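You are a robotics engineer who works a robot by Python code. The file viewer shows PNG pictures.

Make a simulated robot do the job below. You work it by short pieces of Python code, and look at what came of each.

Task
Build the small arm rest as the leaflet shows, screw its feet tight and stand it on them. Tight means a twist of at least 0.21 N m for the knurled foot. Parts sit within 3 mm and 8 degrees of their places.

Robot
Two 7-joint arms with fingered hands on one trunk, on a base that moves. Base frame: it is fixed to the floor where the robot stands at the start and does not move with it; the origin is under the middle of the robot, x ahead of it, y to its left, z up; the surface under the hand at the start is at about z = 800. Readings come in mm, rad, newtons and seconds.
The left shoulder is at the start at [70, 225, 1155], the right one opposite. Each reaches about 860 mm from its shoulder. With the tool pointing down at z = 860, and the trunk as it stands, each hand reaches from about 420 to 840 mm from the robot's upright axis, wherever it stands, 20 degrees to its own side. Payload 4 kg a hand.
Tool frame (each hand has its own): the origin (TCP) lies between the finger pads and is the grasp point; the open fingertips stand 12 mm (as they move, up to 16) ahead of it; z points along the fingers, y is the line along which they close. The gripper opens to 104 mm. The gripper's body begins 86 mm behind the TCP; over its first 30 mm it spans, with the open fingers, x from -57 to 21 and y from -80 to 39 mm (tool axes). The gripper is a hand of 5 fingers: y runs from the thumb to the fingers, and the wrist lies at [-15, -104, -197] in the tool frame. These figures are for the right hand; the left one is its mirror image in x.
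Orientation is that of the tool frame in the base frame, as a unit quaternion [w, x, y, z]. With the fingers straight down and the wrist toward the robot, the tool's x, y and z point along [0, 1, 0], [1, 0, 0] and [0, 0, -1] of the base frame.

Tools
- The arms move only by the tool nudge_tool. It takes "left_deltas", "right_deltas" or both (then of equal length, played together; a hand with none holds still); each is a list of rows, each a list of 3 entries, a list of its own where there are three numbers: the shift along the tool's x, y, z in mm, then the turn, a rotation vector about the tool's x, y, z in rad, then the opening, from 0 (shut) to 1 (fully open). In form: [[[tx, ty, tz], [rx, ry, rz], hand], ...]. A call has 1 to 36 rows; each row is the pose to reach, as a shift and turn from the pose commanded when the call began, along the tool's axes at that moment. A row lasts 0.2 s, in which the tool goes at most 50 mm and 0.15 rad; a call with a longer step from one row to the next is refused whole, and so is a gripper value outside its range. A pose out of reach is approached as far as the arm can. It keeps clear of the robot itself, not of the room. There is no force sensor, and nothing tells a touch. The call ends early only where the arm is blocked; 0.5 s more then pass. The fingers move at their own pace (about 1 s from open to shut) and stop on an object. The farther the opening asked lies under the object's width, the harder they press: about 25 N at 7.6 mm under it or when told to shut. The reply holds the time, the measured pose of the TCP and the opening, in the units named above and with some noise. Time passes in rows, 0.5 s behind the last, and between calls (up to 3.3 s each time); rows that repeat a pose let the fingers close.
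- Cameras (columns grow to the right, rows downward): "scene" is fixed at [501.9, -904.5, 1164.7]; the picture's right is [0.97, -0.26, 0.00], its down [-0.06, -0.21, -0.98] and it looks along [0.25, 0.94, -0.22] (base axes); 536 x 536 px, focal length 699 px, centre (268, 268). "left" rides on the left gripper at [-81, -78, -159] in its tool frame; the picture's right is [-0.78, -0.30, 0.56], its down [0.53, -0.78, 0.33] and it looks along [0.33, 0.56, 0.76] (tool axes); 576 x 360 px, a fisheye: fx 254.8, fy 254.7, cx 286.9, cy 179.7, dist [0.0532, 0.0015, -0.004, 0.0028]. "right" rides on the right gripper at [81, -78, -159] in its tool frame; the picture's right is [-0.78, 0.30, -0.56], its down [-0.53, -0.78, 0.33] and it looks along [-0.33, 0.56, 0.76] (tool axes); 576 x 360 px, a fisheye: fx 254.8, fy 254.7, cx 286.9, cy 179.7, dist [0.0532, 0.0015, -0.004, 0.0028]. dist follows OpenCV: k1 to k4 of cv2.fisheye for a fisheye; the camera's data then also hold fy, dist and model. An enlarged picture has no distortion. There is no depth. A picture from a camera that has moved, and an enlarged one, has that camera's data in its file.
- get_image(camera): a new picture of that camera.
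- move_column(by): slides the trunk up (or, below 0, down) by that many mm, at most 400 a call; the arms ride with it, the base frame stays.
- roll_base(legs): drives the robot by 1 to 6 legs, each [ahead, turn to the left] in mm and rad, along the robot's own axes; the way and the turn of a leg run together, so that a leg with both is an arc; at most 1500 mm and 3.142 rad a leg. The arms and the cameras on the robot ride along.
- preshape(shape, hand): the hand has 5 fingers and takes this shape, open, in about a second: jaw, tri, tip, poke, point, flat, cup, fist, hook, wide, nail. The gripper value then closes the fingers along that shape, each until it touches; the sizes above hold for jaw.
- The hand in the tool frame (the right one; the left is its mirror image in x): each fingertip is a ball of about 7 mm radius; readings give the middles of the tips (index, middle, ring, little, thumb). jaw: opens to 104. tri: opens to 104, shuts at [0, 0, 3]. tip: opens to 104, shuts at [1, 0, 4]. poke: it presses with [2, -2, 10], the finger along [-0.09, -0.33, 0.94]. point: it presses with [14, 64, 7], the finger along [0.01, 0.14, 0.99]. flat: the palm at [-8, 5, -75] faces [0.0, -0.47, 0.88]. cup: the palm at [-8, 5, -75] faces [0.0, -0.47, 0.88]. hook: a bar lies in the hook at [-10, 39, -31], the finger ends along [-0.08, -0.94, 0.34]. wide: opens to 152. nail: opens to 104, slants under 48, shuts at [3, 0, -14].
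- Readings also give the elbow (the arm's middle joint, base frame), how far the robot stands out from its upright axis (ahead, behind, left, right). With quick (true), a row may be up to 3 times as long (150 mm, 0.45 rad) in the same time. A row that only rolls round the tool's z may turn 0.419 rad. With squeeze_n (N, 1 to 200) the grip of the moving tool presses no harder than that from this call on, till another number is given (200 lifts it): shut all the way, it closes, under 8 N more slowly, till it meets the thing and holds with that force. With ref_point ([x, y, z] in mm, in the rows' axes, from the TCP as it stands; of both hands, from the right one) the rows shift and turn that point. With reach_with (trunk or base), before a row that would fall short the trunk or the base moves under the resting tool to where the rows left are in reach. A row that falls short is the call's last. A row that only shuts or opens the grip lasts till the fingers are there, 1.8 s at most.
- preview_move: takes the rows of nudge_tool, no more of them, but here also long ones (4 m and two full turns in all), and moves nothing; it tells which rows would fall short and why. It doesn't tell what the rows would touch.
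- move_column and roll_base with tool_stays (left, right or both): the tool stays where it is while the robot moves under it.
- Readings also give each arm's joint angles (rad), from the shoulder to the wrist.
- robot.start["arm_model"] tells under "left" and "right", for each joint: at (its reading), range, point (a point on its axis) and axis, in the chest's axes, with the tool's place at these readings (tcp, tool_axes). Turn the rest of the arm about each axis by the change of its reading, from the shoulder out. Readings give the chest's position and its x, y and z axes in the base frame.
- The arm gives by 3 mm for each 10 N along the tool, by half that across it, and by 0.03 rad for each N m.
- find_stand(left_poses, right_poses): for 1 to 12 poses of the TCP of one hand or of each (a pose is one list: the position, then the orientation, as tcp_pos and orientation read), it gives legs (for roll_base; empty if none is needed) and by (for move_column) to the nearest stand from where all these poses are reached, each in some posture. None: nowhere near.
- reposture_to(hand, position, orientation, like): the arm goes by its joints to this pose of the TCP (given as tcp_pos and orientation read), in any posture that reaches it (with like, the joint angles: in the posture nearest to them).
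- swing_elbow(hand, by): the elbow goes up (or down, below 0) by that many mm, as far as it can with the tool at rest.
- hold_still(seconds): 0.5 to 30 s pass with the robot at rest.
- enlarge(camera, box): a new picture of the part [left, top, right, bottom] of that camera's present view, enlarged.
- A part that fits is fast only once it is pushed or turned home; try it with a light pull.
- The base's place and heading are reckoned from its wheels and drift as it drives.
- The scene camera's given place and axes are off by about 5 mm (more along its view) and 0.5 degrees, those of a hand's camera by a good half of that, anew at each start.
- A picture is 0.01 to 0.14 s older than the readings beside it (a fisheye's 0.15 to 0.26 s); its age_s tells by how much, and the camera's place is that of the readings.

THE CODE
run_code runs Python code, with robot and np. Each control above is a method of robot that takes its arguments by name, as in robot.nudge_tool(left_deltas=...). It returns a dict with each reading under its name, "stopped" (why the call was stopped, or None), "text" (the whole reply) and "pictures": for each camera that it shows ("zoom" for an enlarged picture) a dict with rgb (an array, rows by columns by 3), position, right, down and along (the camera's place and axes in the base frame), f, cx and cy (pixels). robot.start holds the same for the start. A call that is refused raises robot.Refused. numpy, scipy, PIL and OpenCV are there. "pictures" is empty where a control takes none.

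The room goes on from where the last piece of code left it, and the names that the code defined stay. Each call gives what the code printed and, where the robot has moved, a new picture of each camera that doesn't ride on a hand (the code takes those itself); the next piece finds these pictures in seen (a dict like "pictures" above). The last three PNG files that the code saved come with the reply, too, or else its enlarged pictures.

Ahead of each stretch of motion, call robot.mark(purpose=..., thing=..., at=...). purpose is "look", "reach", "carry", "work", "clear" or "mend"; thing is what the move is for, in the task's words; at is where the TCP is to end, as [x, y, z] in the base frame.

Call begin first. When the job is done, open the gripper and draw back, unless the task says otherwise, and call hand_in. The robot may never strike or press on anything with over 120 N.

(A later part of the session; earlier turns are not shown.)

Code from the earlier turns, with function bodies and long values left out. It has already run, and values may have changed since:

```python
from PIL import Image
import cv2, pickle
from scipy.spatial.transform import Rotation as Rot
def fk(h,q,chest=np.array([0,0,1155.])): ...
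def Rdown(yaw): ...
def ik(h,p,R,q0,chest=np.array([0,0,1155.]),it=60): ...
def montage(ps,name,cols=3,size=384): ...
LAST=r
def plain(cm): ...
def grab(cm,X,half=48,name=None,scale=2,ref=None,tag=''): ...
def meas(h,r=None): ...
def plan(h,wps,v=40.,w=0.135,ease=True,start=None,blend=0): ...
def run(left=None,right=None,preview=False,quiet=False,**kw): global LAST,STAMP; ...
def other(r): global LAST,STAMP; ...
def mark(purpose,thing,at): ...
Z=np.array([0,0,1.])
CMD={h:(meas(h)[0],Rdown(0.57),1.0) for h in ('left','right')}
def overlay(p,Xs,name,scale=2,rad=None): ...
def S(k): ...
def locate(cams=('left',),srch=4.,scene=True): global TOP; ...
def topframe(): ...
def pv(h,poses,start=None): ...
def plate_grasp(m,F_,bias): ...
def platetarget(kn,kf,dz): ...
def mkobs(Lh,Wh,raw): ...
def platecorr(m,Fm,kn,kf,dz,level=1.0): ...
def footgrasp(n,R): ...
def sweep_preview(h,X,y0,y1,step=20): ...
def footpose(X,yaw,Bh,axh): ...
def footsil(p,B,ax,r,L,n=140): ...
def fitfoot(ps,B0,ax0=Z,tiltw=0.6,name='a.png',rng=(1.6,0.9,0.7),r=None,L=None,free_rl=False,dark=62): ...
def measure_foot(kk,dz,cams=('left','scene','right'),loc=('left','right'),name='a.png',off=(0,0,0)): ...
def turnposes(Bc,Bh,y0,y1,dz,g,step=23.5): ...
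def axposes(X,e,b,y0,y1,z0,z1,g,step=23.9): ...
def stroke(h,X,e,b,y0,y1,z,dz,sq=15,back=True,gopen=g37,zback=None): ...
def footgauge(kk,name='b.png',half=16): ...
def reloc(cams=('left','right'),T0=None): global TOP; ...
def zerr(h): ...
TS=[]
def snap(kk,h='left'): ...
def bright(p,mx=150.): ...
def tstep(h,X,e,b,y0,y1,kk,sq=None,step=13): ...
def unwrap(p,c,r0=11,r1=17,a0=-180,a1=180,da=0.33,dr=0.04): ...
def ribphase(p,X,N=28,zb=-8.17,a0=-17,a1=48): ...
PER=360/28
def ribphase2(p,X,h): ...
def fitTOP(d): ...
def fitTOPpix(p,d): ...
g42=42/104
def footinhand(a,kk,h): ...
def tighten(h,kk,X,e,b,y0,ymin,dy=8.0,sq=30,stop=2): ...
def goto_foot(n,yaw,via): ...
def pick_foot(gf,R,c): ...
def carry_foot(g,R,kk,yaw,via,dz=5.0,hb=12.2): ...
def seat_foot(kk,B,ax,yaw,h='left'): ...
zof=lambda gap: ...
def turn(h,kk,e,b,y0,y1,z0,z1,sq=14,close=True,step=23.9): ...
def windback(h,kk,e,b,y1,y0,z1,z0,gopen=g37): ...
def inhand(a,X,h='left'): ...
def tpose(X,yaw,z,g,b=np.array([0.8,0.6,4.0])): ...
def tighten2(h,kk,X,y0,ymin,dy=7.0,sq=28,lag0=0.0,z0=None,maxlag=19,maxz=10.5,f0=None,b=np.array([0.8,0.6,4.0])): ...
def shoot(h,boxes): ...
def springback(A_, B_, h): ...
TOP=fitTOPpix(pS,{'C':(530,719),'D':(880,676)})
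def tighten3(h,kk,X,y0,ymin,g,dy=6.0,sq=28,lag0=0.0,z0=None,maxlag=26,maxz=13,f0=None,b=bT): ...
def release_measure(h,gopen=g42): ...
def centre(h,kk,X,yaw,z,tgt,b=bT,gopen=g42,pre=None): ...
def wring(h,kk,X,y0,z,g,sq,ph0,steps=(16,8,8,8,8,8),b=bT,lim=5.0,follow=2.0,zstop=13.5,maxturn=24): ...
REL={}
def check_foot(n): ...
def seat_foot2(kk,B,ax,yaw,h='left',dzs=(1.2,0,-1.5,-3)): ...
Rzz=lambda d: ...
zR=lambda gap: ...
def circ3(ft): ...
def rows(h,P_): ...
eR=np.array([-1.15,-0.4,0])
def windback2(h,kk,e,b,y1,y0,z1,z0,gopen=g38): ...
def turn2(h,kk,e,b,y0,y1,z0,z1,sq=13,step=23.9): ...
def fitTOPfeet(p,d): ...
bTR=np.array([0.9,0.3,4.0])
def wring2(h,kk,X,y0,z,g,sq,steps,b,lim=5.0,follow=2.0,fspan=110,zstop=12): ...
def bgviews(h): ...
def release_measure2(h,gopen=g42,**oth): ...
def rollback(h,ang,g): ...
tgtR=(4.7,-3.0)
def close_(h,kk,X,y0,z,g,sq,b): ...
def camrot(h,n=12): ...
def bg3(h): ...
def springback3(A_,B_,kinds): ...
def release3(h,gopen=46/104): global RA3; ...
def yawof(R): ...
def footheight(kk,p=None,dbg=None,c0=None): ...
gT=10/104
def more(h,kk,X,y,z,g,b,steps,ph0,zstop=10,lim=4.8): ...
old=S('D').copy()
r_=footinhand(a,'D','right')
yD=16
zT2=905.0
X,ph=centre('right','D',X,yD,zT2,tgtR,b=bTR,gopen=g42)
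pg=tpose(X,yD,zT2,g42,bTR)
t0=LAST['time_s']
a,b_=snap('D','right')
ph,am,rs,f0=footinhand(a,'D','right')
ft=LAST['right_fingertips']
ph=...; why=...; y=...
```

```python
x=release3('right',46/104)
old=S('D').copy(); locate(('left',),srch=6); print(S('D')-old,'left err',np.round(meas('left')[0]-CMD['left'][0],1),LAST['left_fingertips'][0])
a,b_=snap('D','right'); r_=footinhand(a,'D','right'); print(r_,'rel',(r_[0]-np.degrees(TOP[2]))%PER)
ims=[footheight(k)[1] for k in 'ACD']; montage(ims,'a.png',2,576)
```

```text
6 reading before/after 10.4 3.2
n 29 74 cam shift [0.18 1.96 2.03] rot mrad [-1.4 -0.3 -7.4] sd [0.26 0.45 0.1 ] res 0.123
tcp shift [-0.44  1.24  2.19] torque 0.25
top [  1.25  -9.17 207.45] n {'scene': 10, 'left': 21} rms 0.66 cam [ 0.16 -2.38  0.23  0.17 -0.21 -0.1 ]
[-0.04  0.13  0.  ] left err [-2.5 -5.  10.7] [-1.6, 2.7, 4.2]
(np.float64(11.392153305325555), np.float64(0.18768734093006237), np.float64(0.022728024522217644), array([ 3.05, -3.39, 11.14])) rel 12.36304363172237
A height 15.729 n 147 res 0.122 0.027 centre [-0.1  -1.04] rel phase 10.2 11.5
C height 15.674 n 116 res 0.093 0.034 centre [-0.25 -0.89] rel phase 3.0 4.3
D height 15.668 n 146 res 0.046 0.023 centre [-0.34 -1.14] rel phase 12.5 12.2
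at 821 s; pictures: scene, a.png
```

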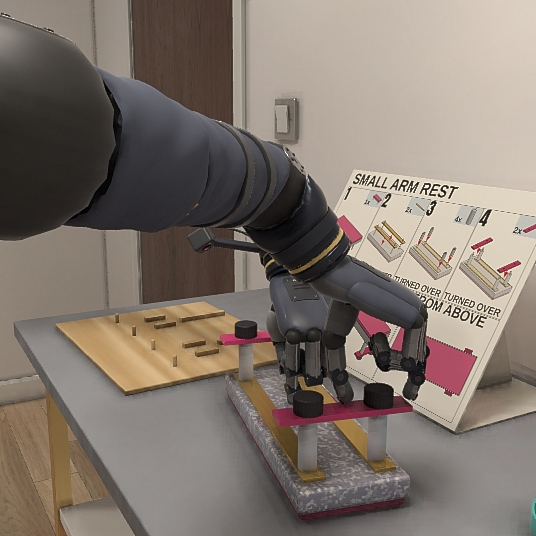

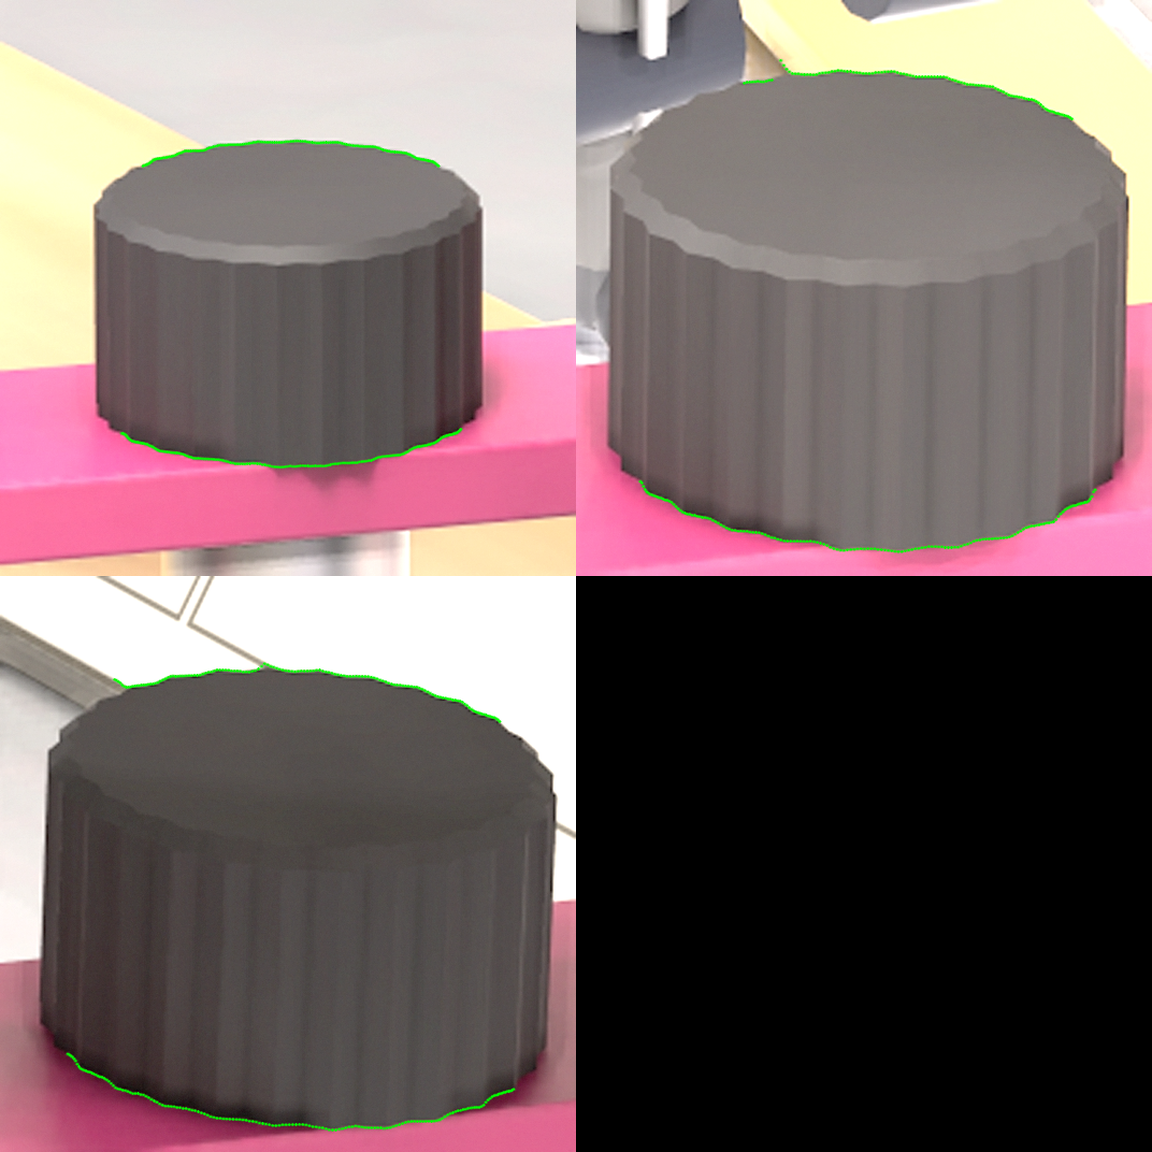

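```python
X=S('D')-eR; yD=14
X,ph=centre('right','D',X,yD,zT2,(tgtR[0]-0.2,tgtR[1]),b=bTR,gopen=g42,pre=[tpose(X,yy,zT2,44/104,bTR) for yy in (-2,6)]); print(X-S('D'),zerr('right'),np.round(meas('right')[0]-CMD['right'][0],1))
ph=close_('right','D',X,yD,zT2,7/104,40,bTR)
y,ph,why=more('right','D',X,yD,zT2,7/104,bTR-np.array([0.8,0,0]),(8,),ph,zstop=12)
if not why: y,ph,why=more('right','D',X,y,zT2,7/104,bTR-np.array([1.5,0,0]),(8,8,6,6,6),ph,zstop=13)
montage([t['rgb'] for t in TS[-1]],'a.png',2,576); print(LAST['time_s'],LAST['left_fingertips'][0],bg3('right'))
```

```text
open: foot in hand [ 5.  -3.5 11.1] phase 11.3
[0.68 0.71 0.  ] 0.9888936299545675 [ 0.2 -0.4  1.3]
closed: zerr -3.4 [ 0.5 -0.1] [-0.3, 17.7, 3.1] [-1.4, -18.6, 1.7] 24.6 phase 11.4
yaw 6 step 8 turned -0.1 zerr 0.0 foot [-0.7 -1.1] [1.5, 18.1, 3.4] [-2.6, -18.2, 2.4] 24.6 [ 1.4 -1.6  0.3] 825.2
None
yaw -2 step 8 turned 0.2 zerr -1.9 foot [-0.4 -0.8] [1.5, 17.2, 2.2] [-4.7, -17.2, 2.1] 21.4 [ 0.9 -1.1 -1.2] 825.9
yaw -10 step 8 turned 0.3 zerr 6.0 foot [-1.8  0.1] [1.8, 17.2, 2.3] [-5.7, -16.8, 1.2] 21.4 [ 1.  -0.9 -1.5] 826.8
yaw -16 step 6 turned 1.2 zerr 8.2 foot [-0.  -1.4] [3.1, 16.4, 2.7] [-5.7, -16.8, 1.2] 21.3 [ 0.9 -1.5 -1.1] 827.4
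yaw -22 step 6 turned 3.3 zerr 9.7 foot [ 0.2 -1.4] [3.1, 16.4, 2.7] [-5.7, -16.8, 1.2] 21.3 [ 0.8 -1.4 -1.1] 828.0
yaw -28 step 6 turned 5.0 zerr 0.1 foot [-0.3 -1.3] [1.9, 18.3, 4.1] [-5.0, -18.9, 2.6] 20.2 [ 1.4 -1.2 -1.4] 828.8
None
828.8 [-1.6, 2.7, 4.2] [('L', [110, 84, 148, 122]), ('L', [56, 25, 94, 63]), ('L', [118, 47, 156, 85]), ('T', [292, 35, 330, 73]), ('T', [331, 46, 369, 84])]
at 829 s; pictures: scene, a.png
```

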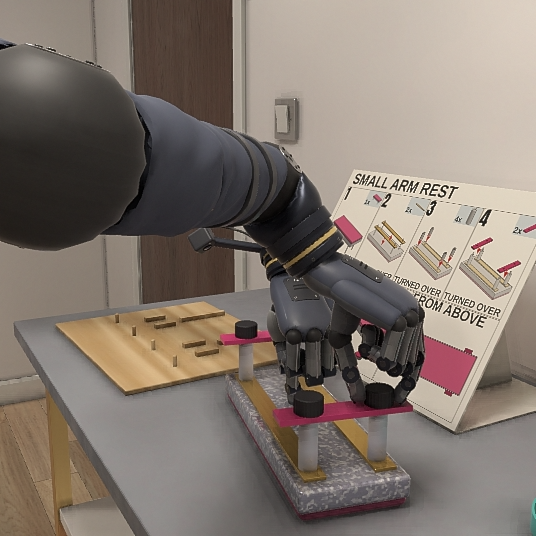

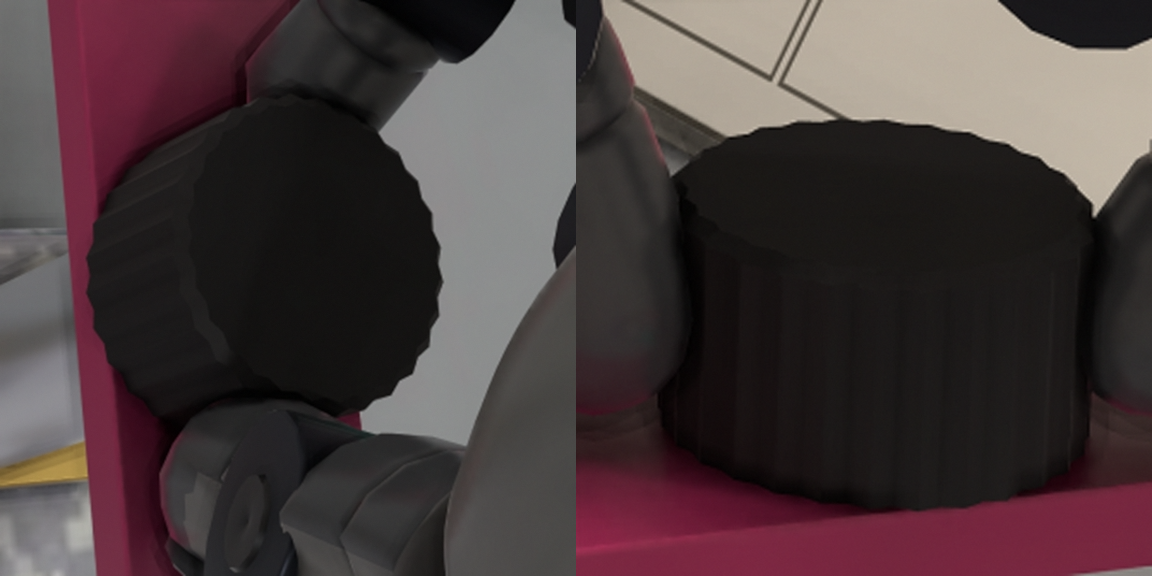

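```python
y,ph,why=more('right','D',X,y,zT2,7/104,bTR-np.array([1.6,0,0]),(6,6,6),ph,zstop=9)
print(bg3('right'))
montage([t['rgb'] for t in TS[-1]]+[plain('right')['rgb']],'a.png',2,576)
```

```text
yaw -34 step 6 turned -0.4 zerr 0.9 foot [-1.5  0.1] [2.0, 15.6, 3.7] [-4.8, -14.7, 2.6] 14.8 [ 0.5 -0.  -1. ] 829.7
yaw -40 step 6 turned 0.5 zerr 1.0 foot [-1.6 -1. ] [0.1, 18.4, 4.9] [-5.0, -18.1, 4.0] 13.4 [-0.1 -0.8  0.8] 830.6
yaw -46 step 6 turned -0.8 zerr 0.8 foot [ 2.8 -1.8] [0.8, 18.4, 4.8] [-5.9, -16.7, 3.3] 13.0 [ 0.8 -2.5 -0.7] 831.6
None
[('L', [64, 113, 102, 151]), ('L', [64, 10, 102, 48]), ('L', [60, 71, 98, 109])]
at 832 s; pictures: scene, a.png
```

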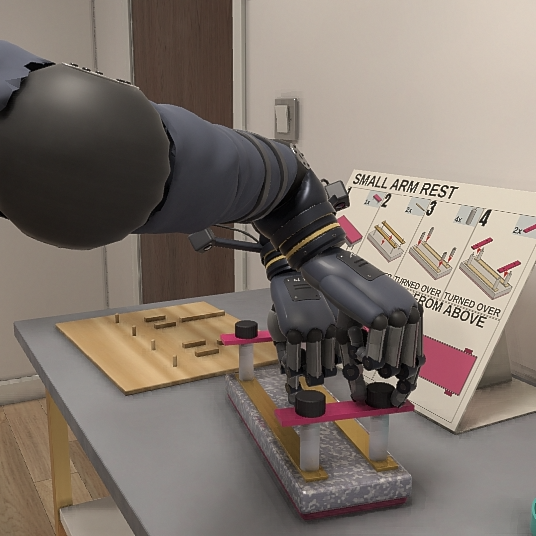

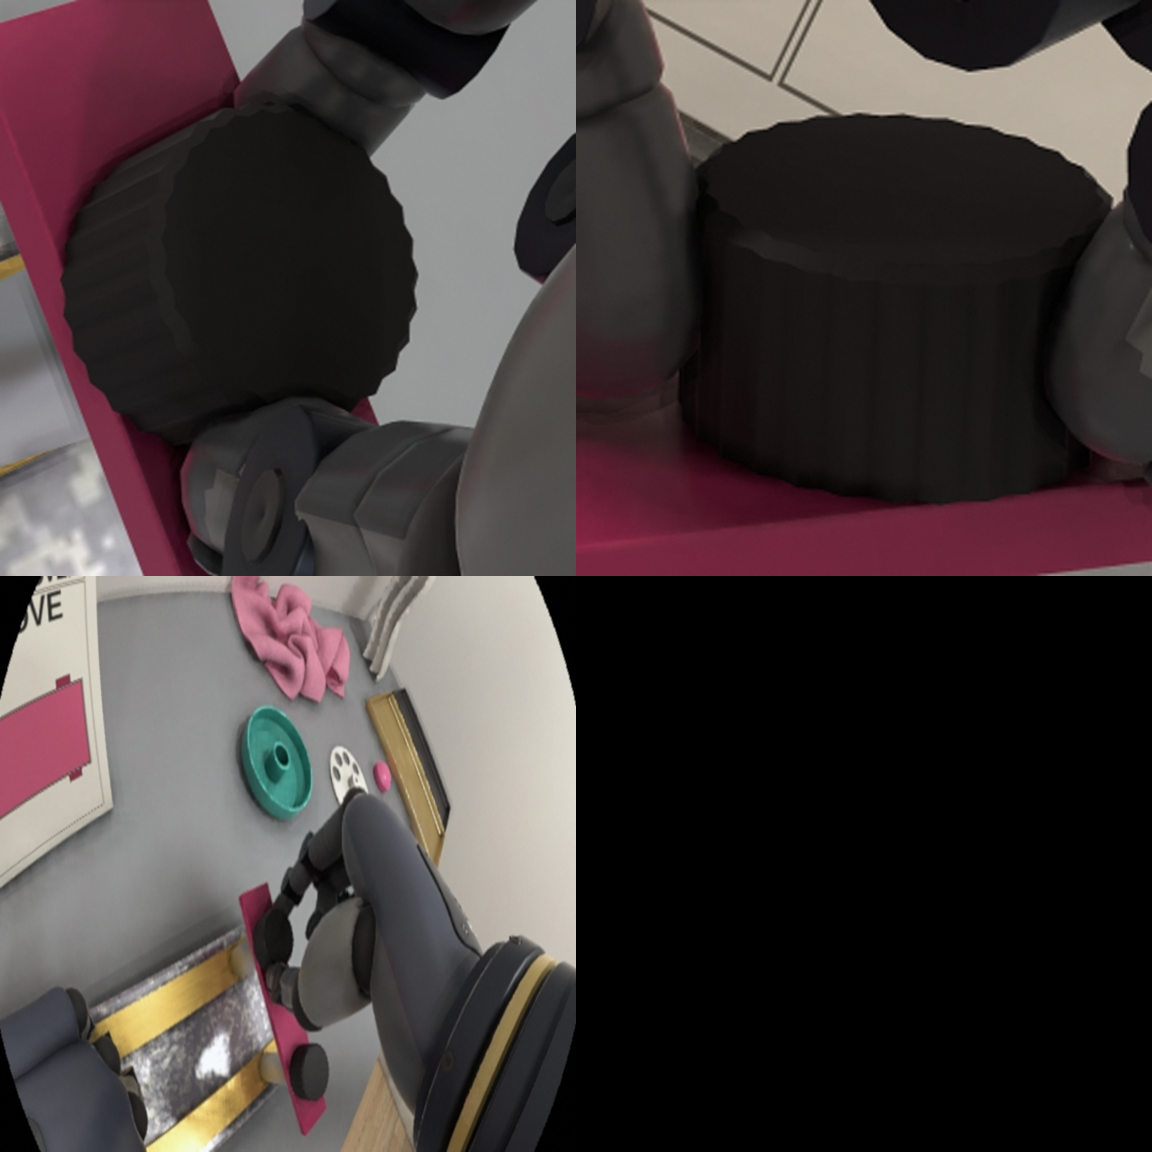

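```python
pc,Rc,_=CMD['right']
run(right=[(pc,Rc,48/104)]*2)
old=S('D').copy(); locate(('left',),srch=6); print(S('D')-old)
a,b_=snap('D','right'); r_=footinhand(a,'D','right'); print(r_,'rel',(r_[0]-np.degrees(TOP[2]))%PER)
ims=[footheight(k)[1] for k in 'ACD']
print([np.round(S(k),1) for k in 'ABCD']); print(topframe())
print(robot.start['arm_model']['left'].keys() if hasattr(robot.start['arm_model']['left'],'keys') else robot.start['arm_model']['left'])
print(robot.start['arm_model'])
print(LAST['left_joint angles'],LAST['right_joint angles'],LAST['chest position'])
p=plain('scene'); Image.fromarray(p['rgb']).resize((1072,1072),Image.LANCZOS).save('a.png')
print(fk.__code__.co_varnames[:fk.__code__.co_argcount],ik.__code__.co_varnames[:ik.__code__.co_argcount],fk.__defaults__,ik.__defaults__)
```

```text
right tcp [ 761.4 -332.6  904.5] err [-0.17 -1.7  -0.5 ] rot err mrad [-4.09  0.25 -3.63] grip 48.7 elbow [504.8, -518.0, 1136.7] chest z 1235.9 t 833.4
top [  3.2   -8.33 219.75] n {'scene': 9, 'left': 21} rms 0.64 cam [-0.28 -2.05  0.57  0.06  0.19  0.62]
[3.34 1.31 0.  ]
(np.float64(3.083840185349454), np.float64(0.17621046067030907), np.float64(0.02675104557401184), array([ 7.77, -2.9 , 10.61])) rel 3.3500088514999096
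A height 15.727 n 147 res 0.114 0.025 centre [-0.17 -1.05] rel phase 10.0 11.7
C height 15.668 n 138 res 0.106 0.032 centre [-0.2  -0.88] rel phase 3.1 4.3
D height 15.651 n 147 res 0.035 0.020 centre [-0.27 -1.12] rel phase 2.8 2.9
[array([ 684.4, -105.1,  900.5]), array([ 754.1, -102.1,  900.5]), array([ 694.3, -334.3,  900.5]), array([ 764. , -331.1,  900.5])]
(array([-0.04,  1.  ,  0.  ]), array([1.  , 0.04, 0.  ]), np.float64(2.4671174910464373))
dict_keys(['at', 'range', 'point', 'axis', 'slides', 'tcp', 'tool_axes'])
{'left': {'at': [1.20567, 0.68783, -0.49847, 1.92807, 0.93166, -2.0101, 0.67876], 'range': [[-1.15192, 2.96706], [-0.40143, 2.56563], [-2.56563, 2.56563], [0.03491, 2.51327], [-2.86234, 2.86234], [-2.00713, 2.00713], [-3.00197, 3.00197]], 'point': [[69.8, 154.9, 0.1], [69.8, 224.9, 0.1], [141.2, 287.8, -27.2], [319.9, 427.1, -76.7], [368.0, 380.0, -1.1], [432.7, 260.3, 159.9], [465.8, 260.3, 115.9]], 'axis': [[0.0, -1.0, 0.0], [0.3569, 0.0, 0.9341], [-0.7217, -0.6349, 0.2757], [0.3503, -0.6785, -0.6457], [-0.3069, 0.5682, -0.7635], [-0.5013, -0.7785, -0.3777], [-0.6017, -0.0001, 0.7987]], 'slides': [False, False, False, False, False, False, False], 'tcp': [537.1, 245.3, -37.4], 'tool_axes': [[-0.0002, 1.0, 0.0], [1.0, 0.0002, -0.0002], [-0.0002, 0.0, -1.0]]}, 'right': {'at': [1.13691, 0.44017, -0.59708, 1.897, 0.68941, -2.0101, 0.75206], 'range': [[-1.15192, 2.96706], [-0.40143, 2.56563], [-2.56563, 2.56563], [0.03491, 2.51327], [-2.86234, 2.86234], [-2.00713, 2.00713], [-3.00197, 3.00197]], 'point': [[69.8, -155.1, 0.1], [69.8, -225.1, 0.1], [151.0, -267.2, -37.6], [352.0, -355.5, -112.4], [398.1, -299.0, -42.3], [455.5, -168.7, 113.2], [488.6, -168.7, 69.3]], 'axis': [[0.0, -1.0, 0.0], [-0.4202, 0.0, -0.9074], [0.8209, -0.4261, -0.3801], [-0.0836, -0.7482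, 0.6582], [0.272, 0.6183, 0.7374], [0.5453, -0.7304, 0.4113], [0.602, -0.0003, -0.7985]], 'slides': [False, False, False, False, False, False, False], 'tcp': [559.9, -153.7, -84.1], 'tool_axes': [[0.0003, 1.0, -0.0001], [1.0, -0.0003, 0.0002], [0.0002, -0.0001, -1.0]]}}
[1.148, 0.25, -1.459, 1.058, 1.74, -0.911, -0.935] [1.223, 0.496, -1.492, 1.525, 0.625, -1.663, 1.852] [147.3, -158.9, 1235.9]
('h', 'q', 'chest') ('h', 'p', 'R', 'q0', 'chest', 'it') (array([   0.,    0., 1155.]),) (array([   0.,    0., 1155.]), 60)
at 833 s; pictures: scene, a.png
```

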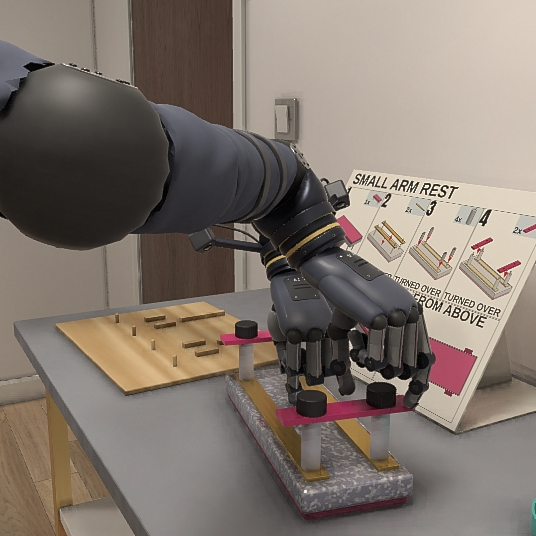

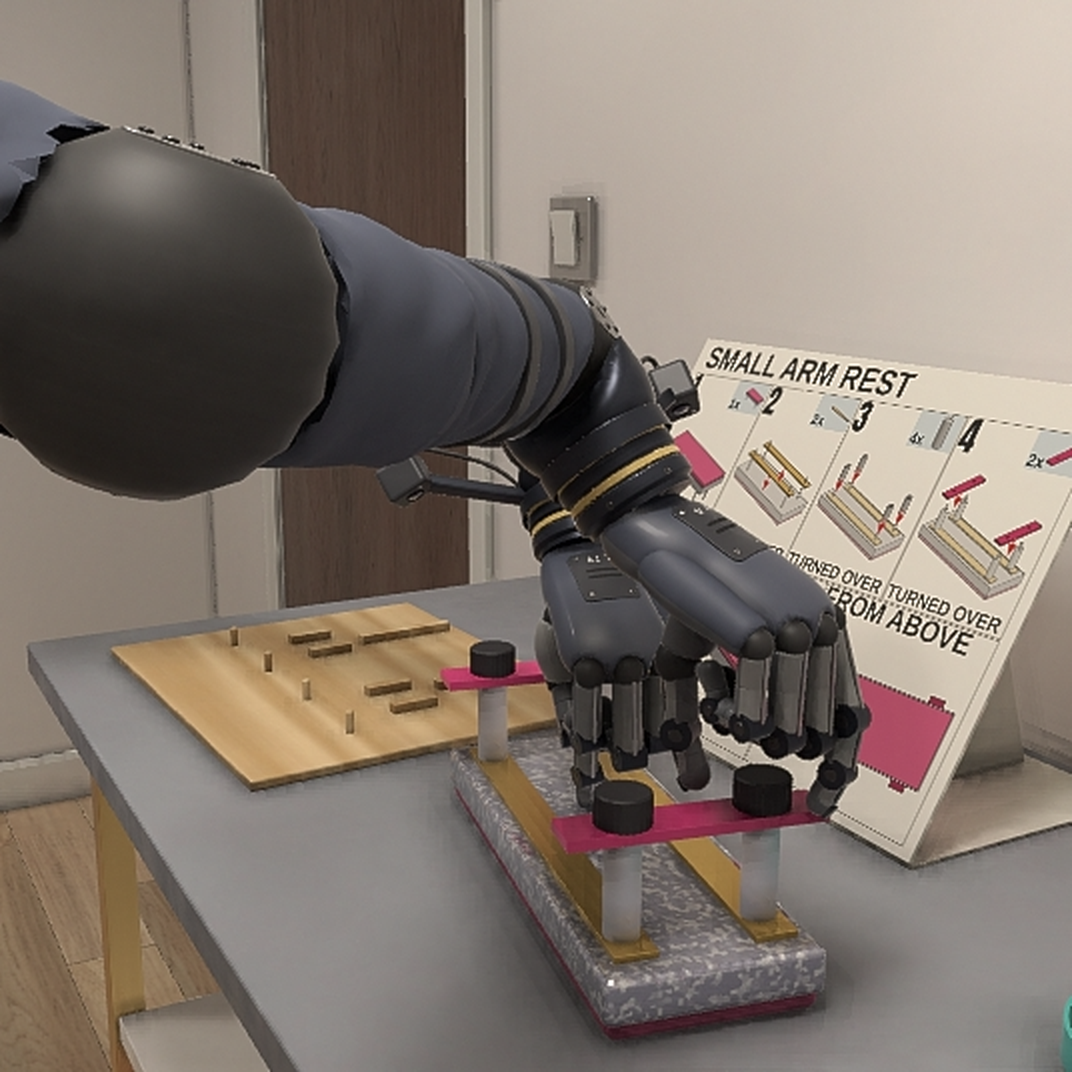

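```python
REL['D']=3.0
Ld,Wd,yawT=topframe(); c0=sum(S(k) for k in 'ABCD')/4; print(c0,Ld,Wd,yawT)
RW=lambda d:Rot.from_rotvec(Wd*np.radians(d)).as_matrix()
RL0=Rdown(yawT); RLh=RW(-90)@RL0; RRh=RW(90)@RL0
gL=c0-18*Ld; gL[2]=824.3
offL=np.array([3.0,4.3,-1.2])
HL=np.array([650,-160,1040.])
pcL,RcL,_=CMD['left']; pcR,RcR,_=CMD['right']
up=gL+offL; up[2]=885
pv('left',[(pcL+Z*30,RcL),(up,Rdown(-80)),(up,Rdown(-40)),(up,RL0),(gL+offL,RL0),(gL+offL+Z*50,RL0)]+[((gL+offL+Z*50)*(1-f)+HL*f,RW(-90*f)@RL0) for f in (0.25,0.5,0.75,1)]+[(HL+Ld*220,RLh)])
WR=HL-Z*56-Ld*240
pv('right',[(pcR+Z*50,RcR),(pcR+np.array([-40,-40,90]),RW(30)@Rdown(-30)),(WR,RRh),(WR+Ld*240,RRh)]+[((HL-Z*56)*(1-f)+np.array([690,-255,960.])*f,RW(90*(1-f))@RL0) for f in (0.25,0.5,0.75,1)]+[((690,-255,890),RL0)])
```

```text
[ 724.22 -218.14  900.47] [-0.04  1.    0.  ] [1.   0.04 0.  ] 2.4671174910464373
left hand would fall short: row 4, 6 (row 4: the arm would meet the other arm; short by 0.0 mm and 0.192 rad; another posture of the arm reaches the last pose; with reach_with the robot looks for a place from which the rows are in reach)
every row is in reach
at 833 s; pictures: scene
```

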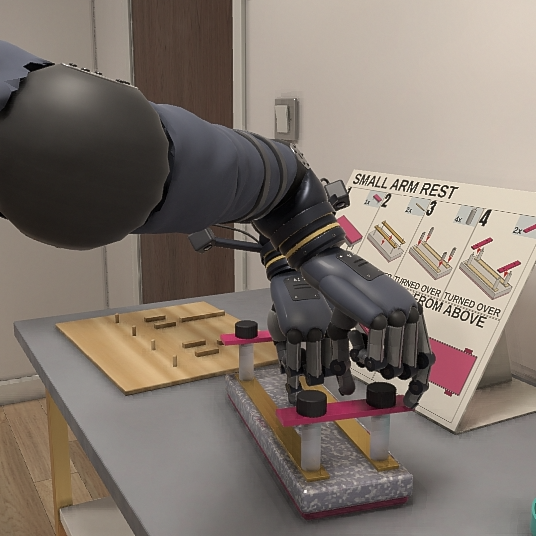

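```python
WR=HL-Z*56-Ld*285
PR=plan('right',[(pcR+Z*34,RcR,0.5,18),(pcR+np.array([-14,-36,84]),RW(14)@Rdown(-36),0.6),(WR,RRh,0.8)],v=40,blend=0.8)
up=gL+offL; up[2]=890
PL=plan('left',[(pcL+Z*14,RcL,1.0,6),(pcL+np.array([0,-10,40]),RcL,1.0,12),(up,Rdown(-78),1.0,14)],v=14,blend=0.6)
n0=len(PL); PL+=[(up,Rdown(y),1.0) for y in np.linspace(-78,yawT,5)[1:]]
print(len(PR),n0,len(PL))
n=max(len(PR),len(PL)); PL2=PL[:n0]+[PL[n0-1]]*0+PL[n0:]
padn=lambda P,n:P+[P[-1]]*(n-len(P))
r=robot.preview_move(left_deltas=rows('left',padn(PL,n)),right_deltas=rows('right',padn(PR,n))); print(r['text'][:600])
print(np.round([p[0] for p in PR]))
```

```text
17 9 13
every row is in reach
left fingertips at the last pose, as now bent (base frame): [[729.0, -236.0, 887.0], [722.0, -225.0, 938.0], [718.0, -209.0, 946.0], [715.0, -196.0, 952.0], [723.0, -240.0, 932.0]]
right fingertips at the last pose, as now bent (base frame): [[693.0, -440.0, 985.0], [660.0, -494.0, 977.0], [658.0, -501.0, 960.0], [657.0, -508.0, 949.0], [630.0, -444.0, 985.0]]
[[ 762. -331.  913.]
 [ 761. -332.  931.]
 [ 758. -339.  949.]
 [ 753. -353.  969.]
 [ 747. -365.  984.]
 [ 740. -374.  989.]
 [ 733. -381.  988.]
 [ 725. -387.  988.]
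 [ 718. -394.  987.]
 [ 710. -401.  987.]
 [ 703. -408.  986.]
 [ 696. -414.  986.]
 [ 688. -421.  986.]
 [ 681. -428.  985.]
 [ 673. -435.  985.]
 [ 666. -441.  984.]
 [ 662. -445.  984.]]
at 833 s; pictures: scene
```

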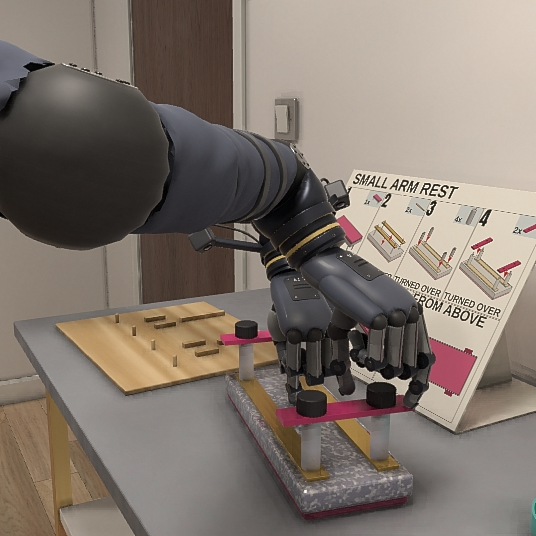

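```python
mark('reach','arm rest',gL)
run(left=padn(PL,n),right=padn(PR,n))
r=other(robot.preshape(shape='wide',hand='left')); CMD['left']=(CMD['left'][0],CMD['left'][1],1.0)
print(LAST['left_fingertips'],LAST['left_grip_width'])
locate(('left',),srch=6)
Ld,Wd,yawT2=topframe(); c0=sum(S(k) for k in 'ABCD')/4; print(c0,yawT2)
def slabpts(z,hw=54,hl=150): return [c0*[1,1,0]+Z*z+Wd*a*hw+Ld*b*hl for a,b in ((-1,-1),(1,-1),(1,1),(-1,1))]
p=grab('scene',c0-70*Z,150); overlay(p,slabpts(832.3)+slabpts(810.3),'a.png',2)
p=plain('left'); overlay(p,slabpts(832.3)+[gL+Wd*54,gL-Wd*54],'b.png',2)
```

```text
left tcp [ 726.1 -233.6  890.6] err [-1.89 -1.77  0.6 ] rot err mrad [-4.33  4.15 -0.63] grip 0.1 elbow [510.5, 68.7, 1084.9] chest z 1235.0 t 838.1
right tcp [ 663.6 -445.   985. ] err [ 1.33 -0.26  1.  ] rot err mrad [ 1.02 -0.98 -6.05] grip 82.1 elbow [263.8, -645.8, 1038.5] chest z 1235.0 t 838.1
[[-5.1, 80.2, -10.9], [10.6, 80.3, -12.4], [28.0, 78.6, -13.8], [45.7, 71.5, -29.2], [0.1, -81.1, -10.9]] 145.5
top [  3.47  -7.34 217.3 ] n {'scene': 0, 'left': 17} rms 0.22 cam [-0.   -0.01  0.07 -0.71 -0.06  0.  ]
[ 724.49 -217.15  900.47] 2.3266309538457364
at 839 s; pictures: scene, a.png, b.png
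```

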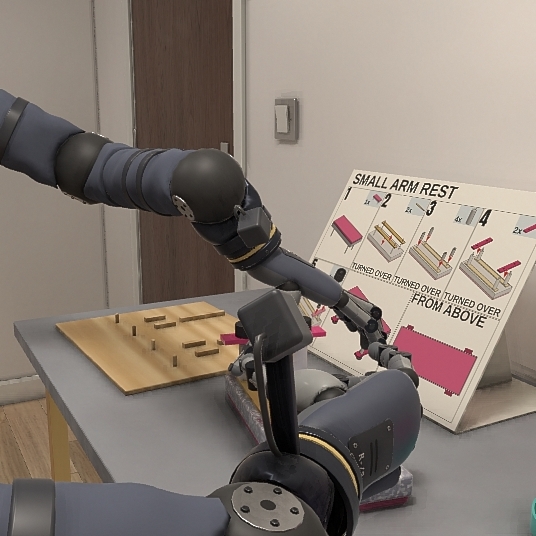

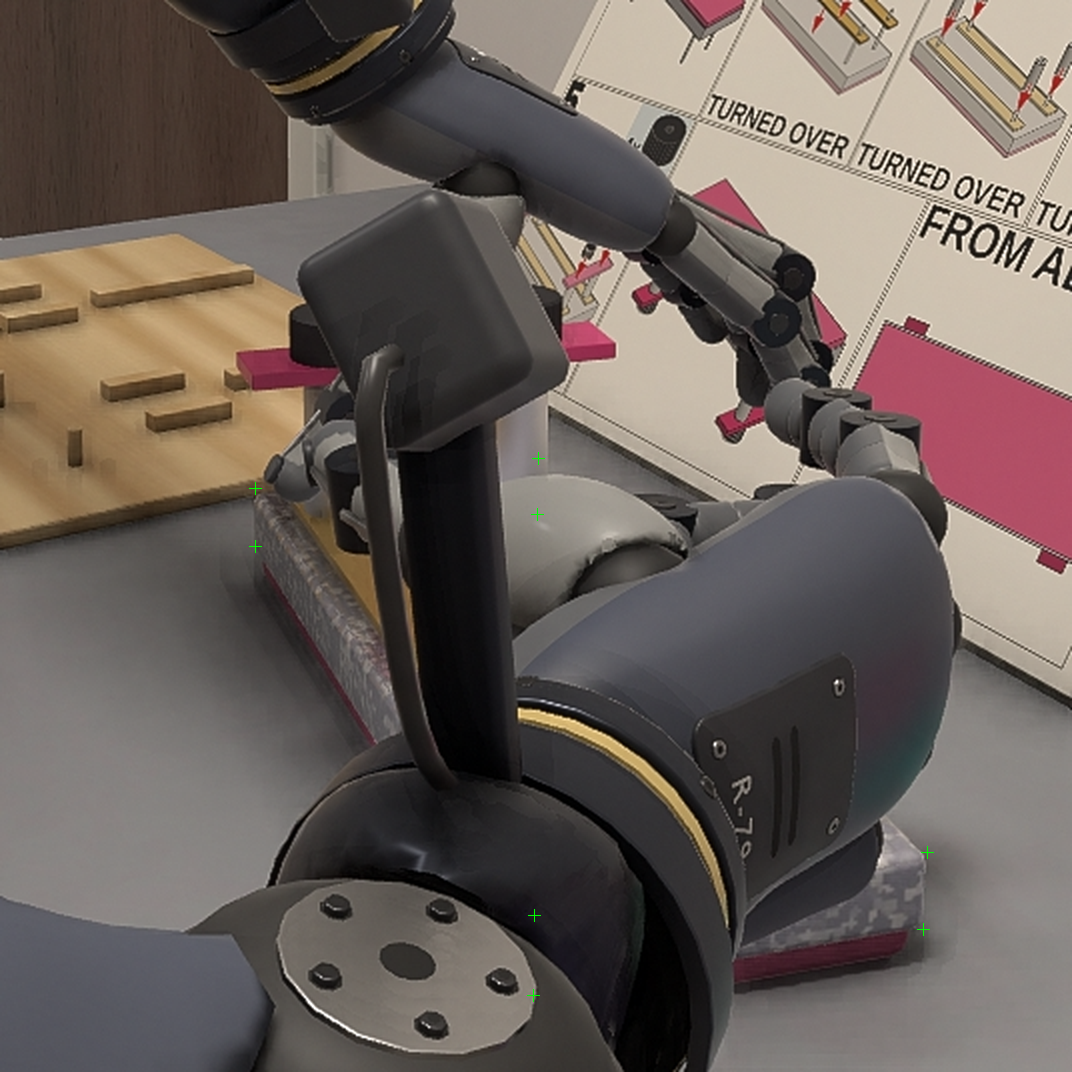

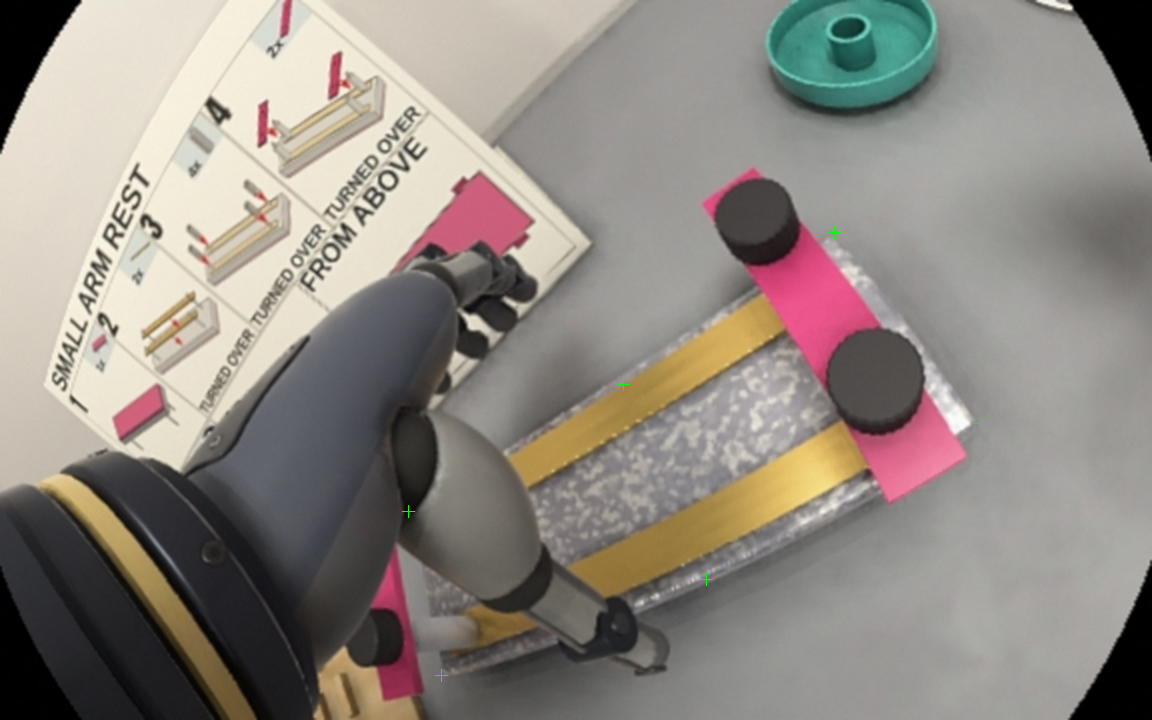

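```python
r=other(robot.preshape(shape='wide',hand='right')); CMD['right']=(CMD['right'][0],CMD['right'][1],1.0)
gL=c0-18*Ld; gL[2]=824.3; offL=np.array([2.4,3.0,-0.8]); RL0=Rdown(2.4); gw=124/152
P_=plan('left',[(gL+offL+Z*30,RL0,gw),(gL+offL,RL0,gw,9)],v=20,blend=0.5)
run(left=P_+[P_[-1]]*2)
print(LAST['left_fingertips'],LAST['left_grip_width'])
tp,tR=meas('left')[:2]; tips=np.array([tp+tR@np.array(t) for t in LAST['left_fingertips']]); print(np.round(np.c_[(tips-c0)@Wd,(tips-c0)@Ld,tips[:,2]],1))
montage([grab('left',gL-Wd*58,45)['rgb'],grab('left',gL+Wd*58,45)['rgb'],grab('right',gL,110)['rgb'],grab('scene',gL,90)['rgb']],'a.png',2,576)
```

```text
left tcp [ 726.3 -233.7  826. ] err [-1.32 -1.56  2.5 ] rot err mrad [-4.27  1.32  0.54] grip 125.2 elbow [497.7, 57.9, 1060.1] chest z 1234.7 t 842.0
[[-6.4, 68.2, -3.8], [10.8, 69.0, -1.8], [27.2, 69.6, -5.0], [42.9, 66.8, -26.1], [0.3, -68.8, -3.8]] 125.2
[[ 69.4 -22.9 829.7]
 [ 70.1  -5.7 827.7]
 [ 70.7  10.7 830.8]
 [ 67.9  26.5 851.8]
 [-67.7 -16.4 829.9]]
at 842 s; pictures: scene, a.png
```

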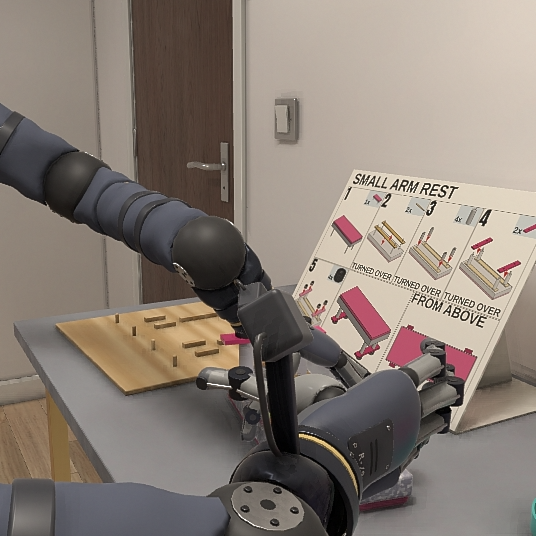

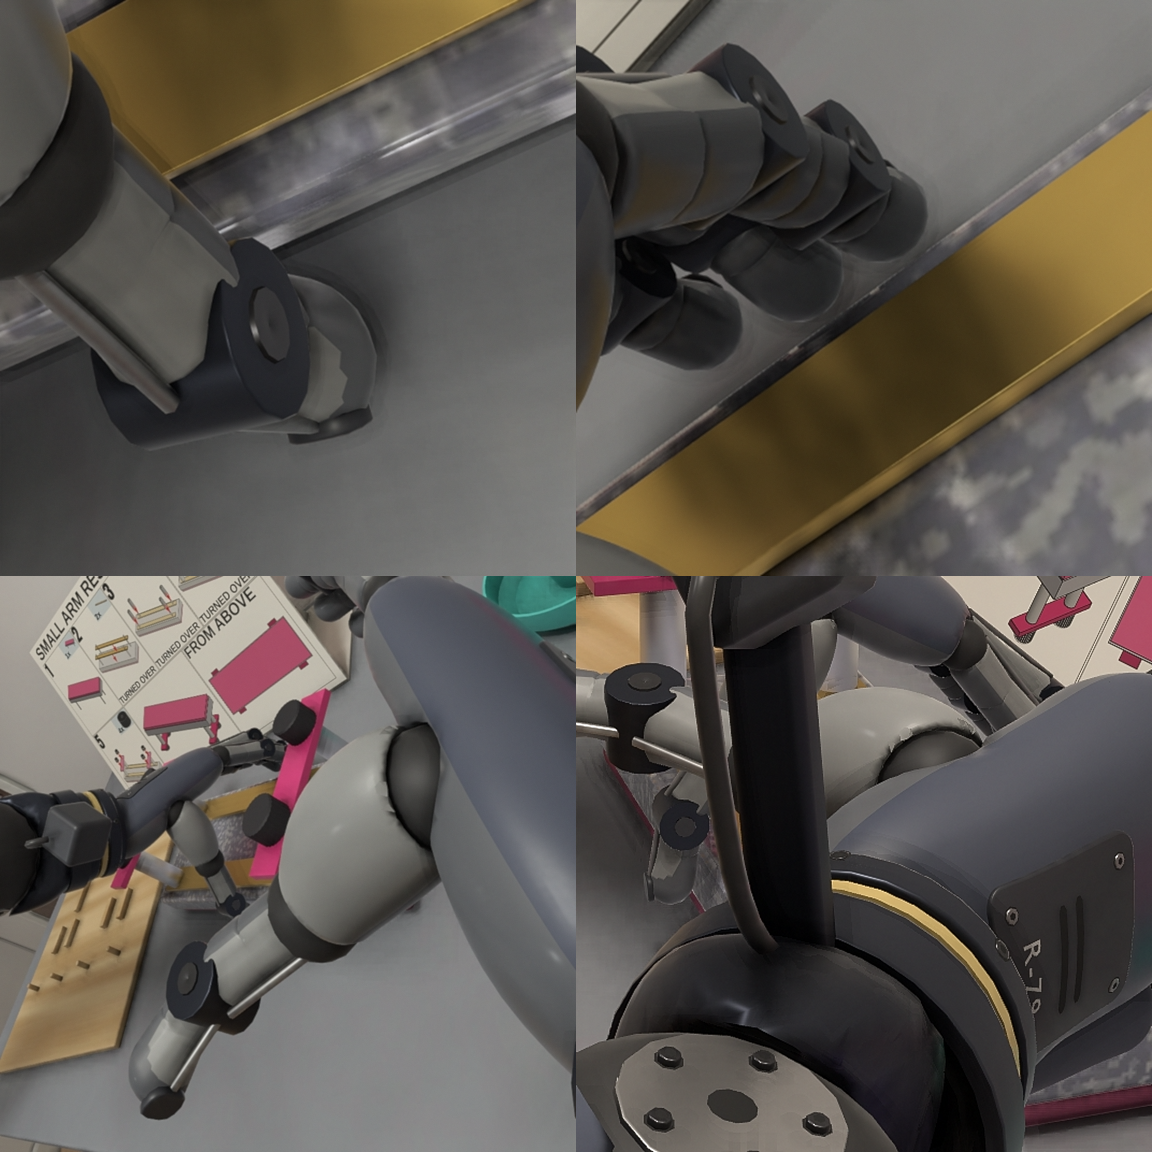

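```python
g1=gL+offL+np.array([-0.5,0,-5.3]); gC=88/152
run(left=[(g1+Z*2.5,RL0,gw),(g1,RL0,gw),(g1,RL0,gC),(g1,RL0,gC),(g1,RL0,gC)],squeeze_n=35)
print(LAST['left_fingertips'],LAST['left_grip_width'])
tp,tR=meas('left')[:2]; tips=np.array([tp+tR@np.array(t) for t in LAST['left_fingertips']]); print(np.round(np.c_[(tips-c0)@Wd,(tips-c0)@Ld,tips[:,2]],1))
e0=meas('left')[0]-CMD['left'][0]
montage([grab('left',gL-Wd*58,45)['rgb'],grab('left',gL+Wd*58,45)['rgb'],grab('right',gL,110)['rgb'],grab('scene',gL-Wd*58,40)['rgb']],'a.png',2,576); print(LAST['time_s'])
```

```text
left tcp [ 724.6 -235.2  821.6] err [-2.52 -3.06  3.4 ] rot err mrad [-4.45  9.81 -2.29] grip 101.9 elbow [498.2, 55.8, 1057.3] chest z 1234.8 t 844.0
[[-6.4, 63.9, -0.2], [10.9, 62.7, 1.4], [28.0, 63.3, -1.1], [41.7, 55.1, -18.7], [0.5, -57.6, 1.0]] 101.9
[[ 63.3 -24.5 821.2]
 [ 62.1  -7.2 819.5]
 [ 62.7   9.9 822. ]
 [ 54.7  23.7 839.6]
 [-58.2 -17.5 821.2]]
844.0
at 844 s; pictures: scene, a.png
```

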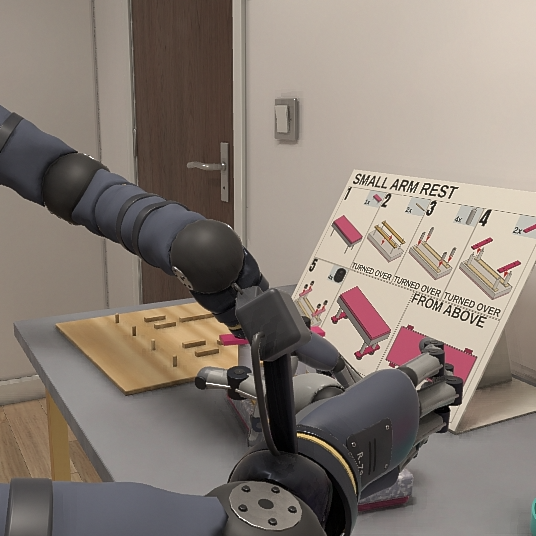

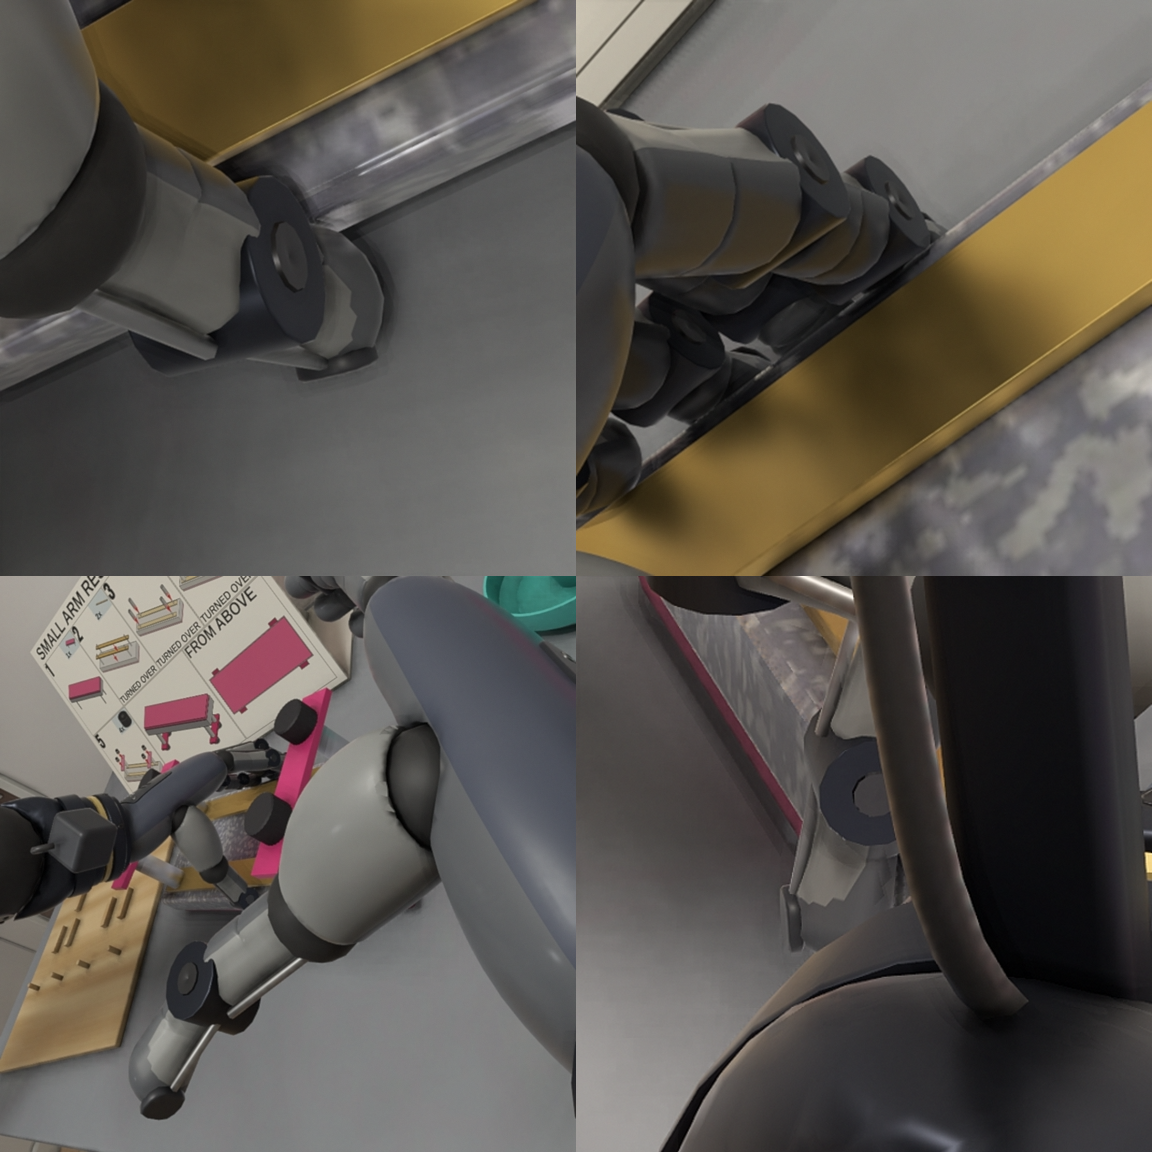

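```python
refL=plain('left')['rgb'].copy()
mark('carry','arm rest',HL)
P_=plan('left',[(g1+np.array([-3,5,28.]),RL0,gC)],v=8)
run(left=P_+[P_[-1]]*2)
print(LAST['left_fingertips'],LAST['left_grip_width'],'sag',np.round(meas('left')[0]-CMD['left'][0]-e0,1))
now=plain('left')['rgb']
im=np.dstack([cv2.cvtColor(refL,cv2.COLOR_RGB2GRAY),cv2.cvtColor(now,cv2.COLOR_RGB2GRAY),cv2.cvtColor(now,cv2.COLOR_RGB2GRAY)])
Image.fromarray(im).resize((1152,720),Image.LANCZOS).save('a.png')
Image.fromarray(plain('right')['rgb']).resize((1152,720),Image.LANCZOS).save('b.png')
```

```text
left tcp [ 721.9 -229.5  845.2] err [-2.22 -2.36 -1.  ] rot err mrad [-5.78  5.54  1.98] grip 101.4 elbow [500.7, 72.6, 1063.0] chest z 1233.6 t 845.8
[[-6.5, 63.4, -1.4], [10.9, 62.7, 1.4], [26.8, 63.1, -0.8], [41.7, 55.1, -18.7], [-0.2, -57.4, 1.8]] 101.4 sag [ 0.3  0.7 -4.4]
at 846 s; pictures: scene, a.png, b.png
```

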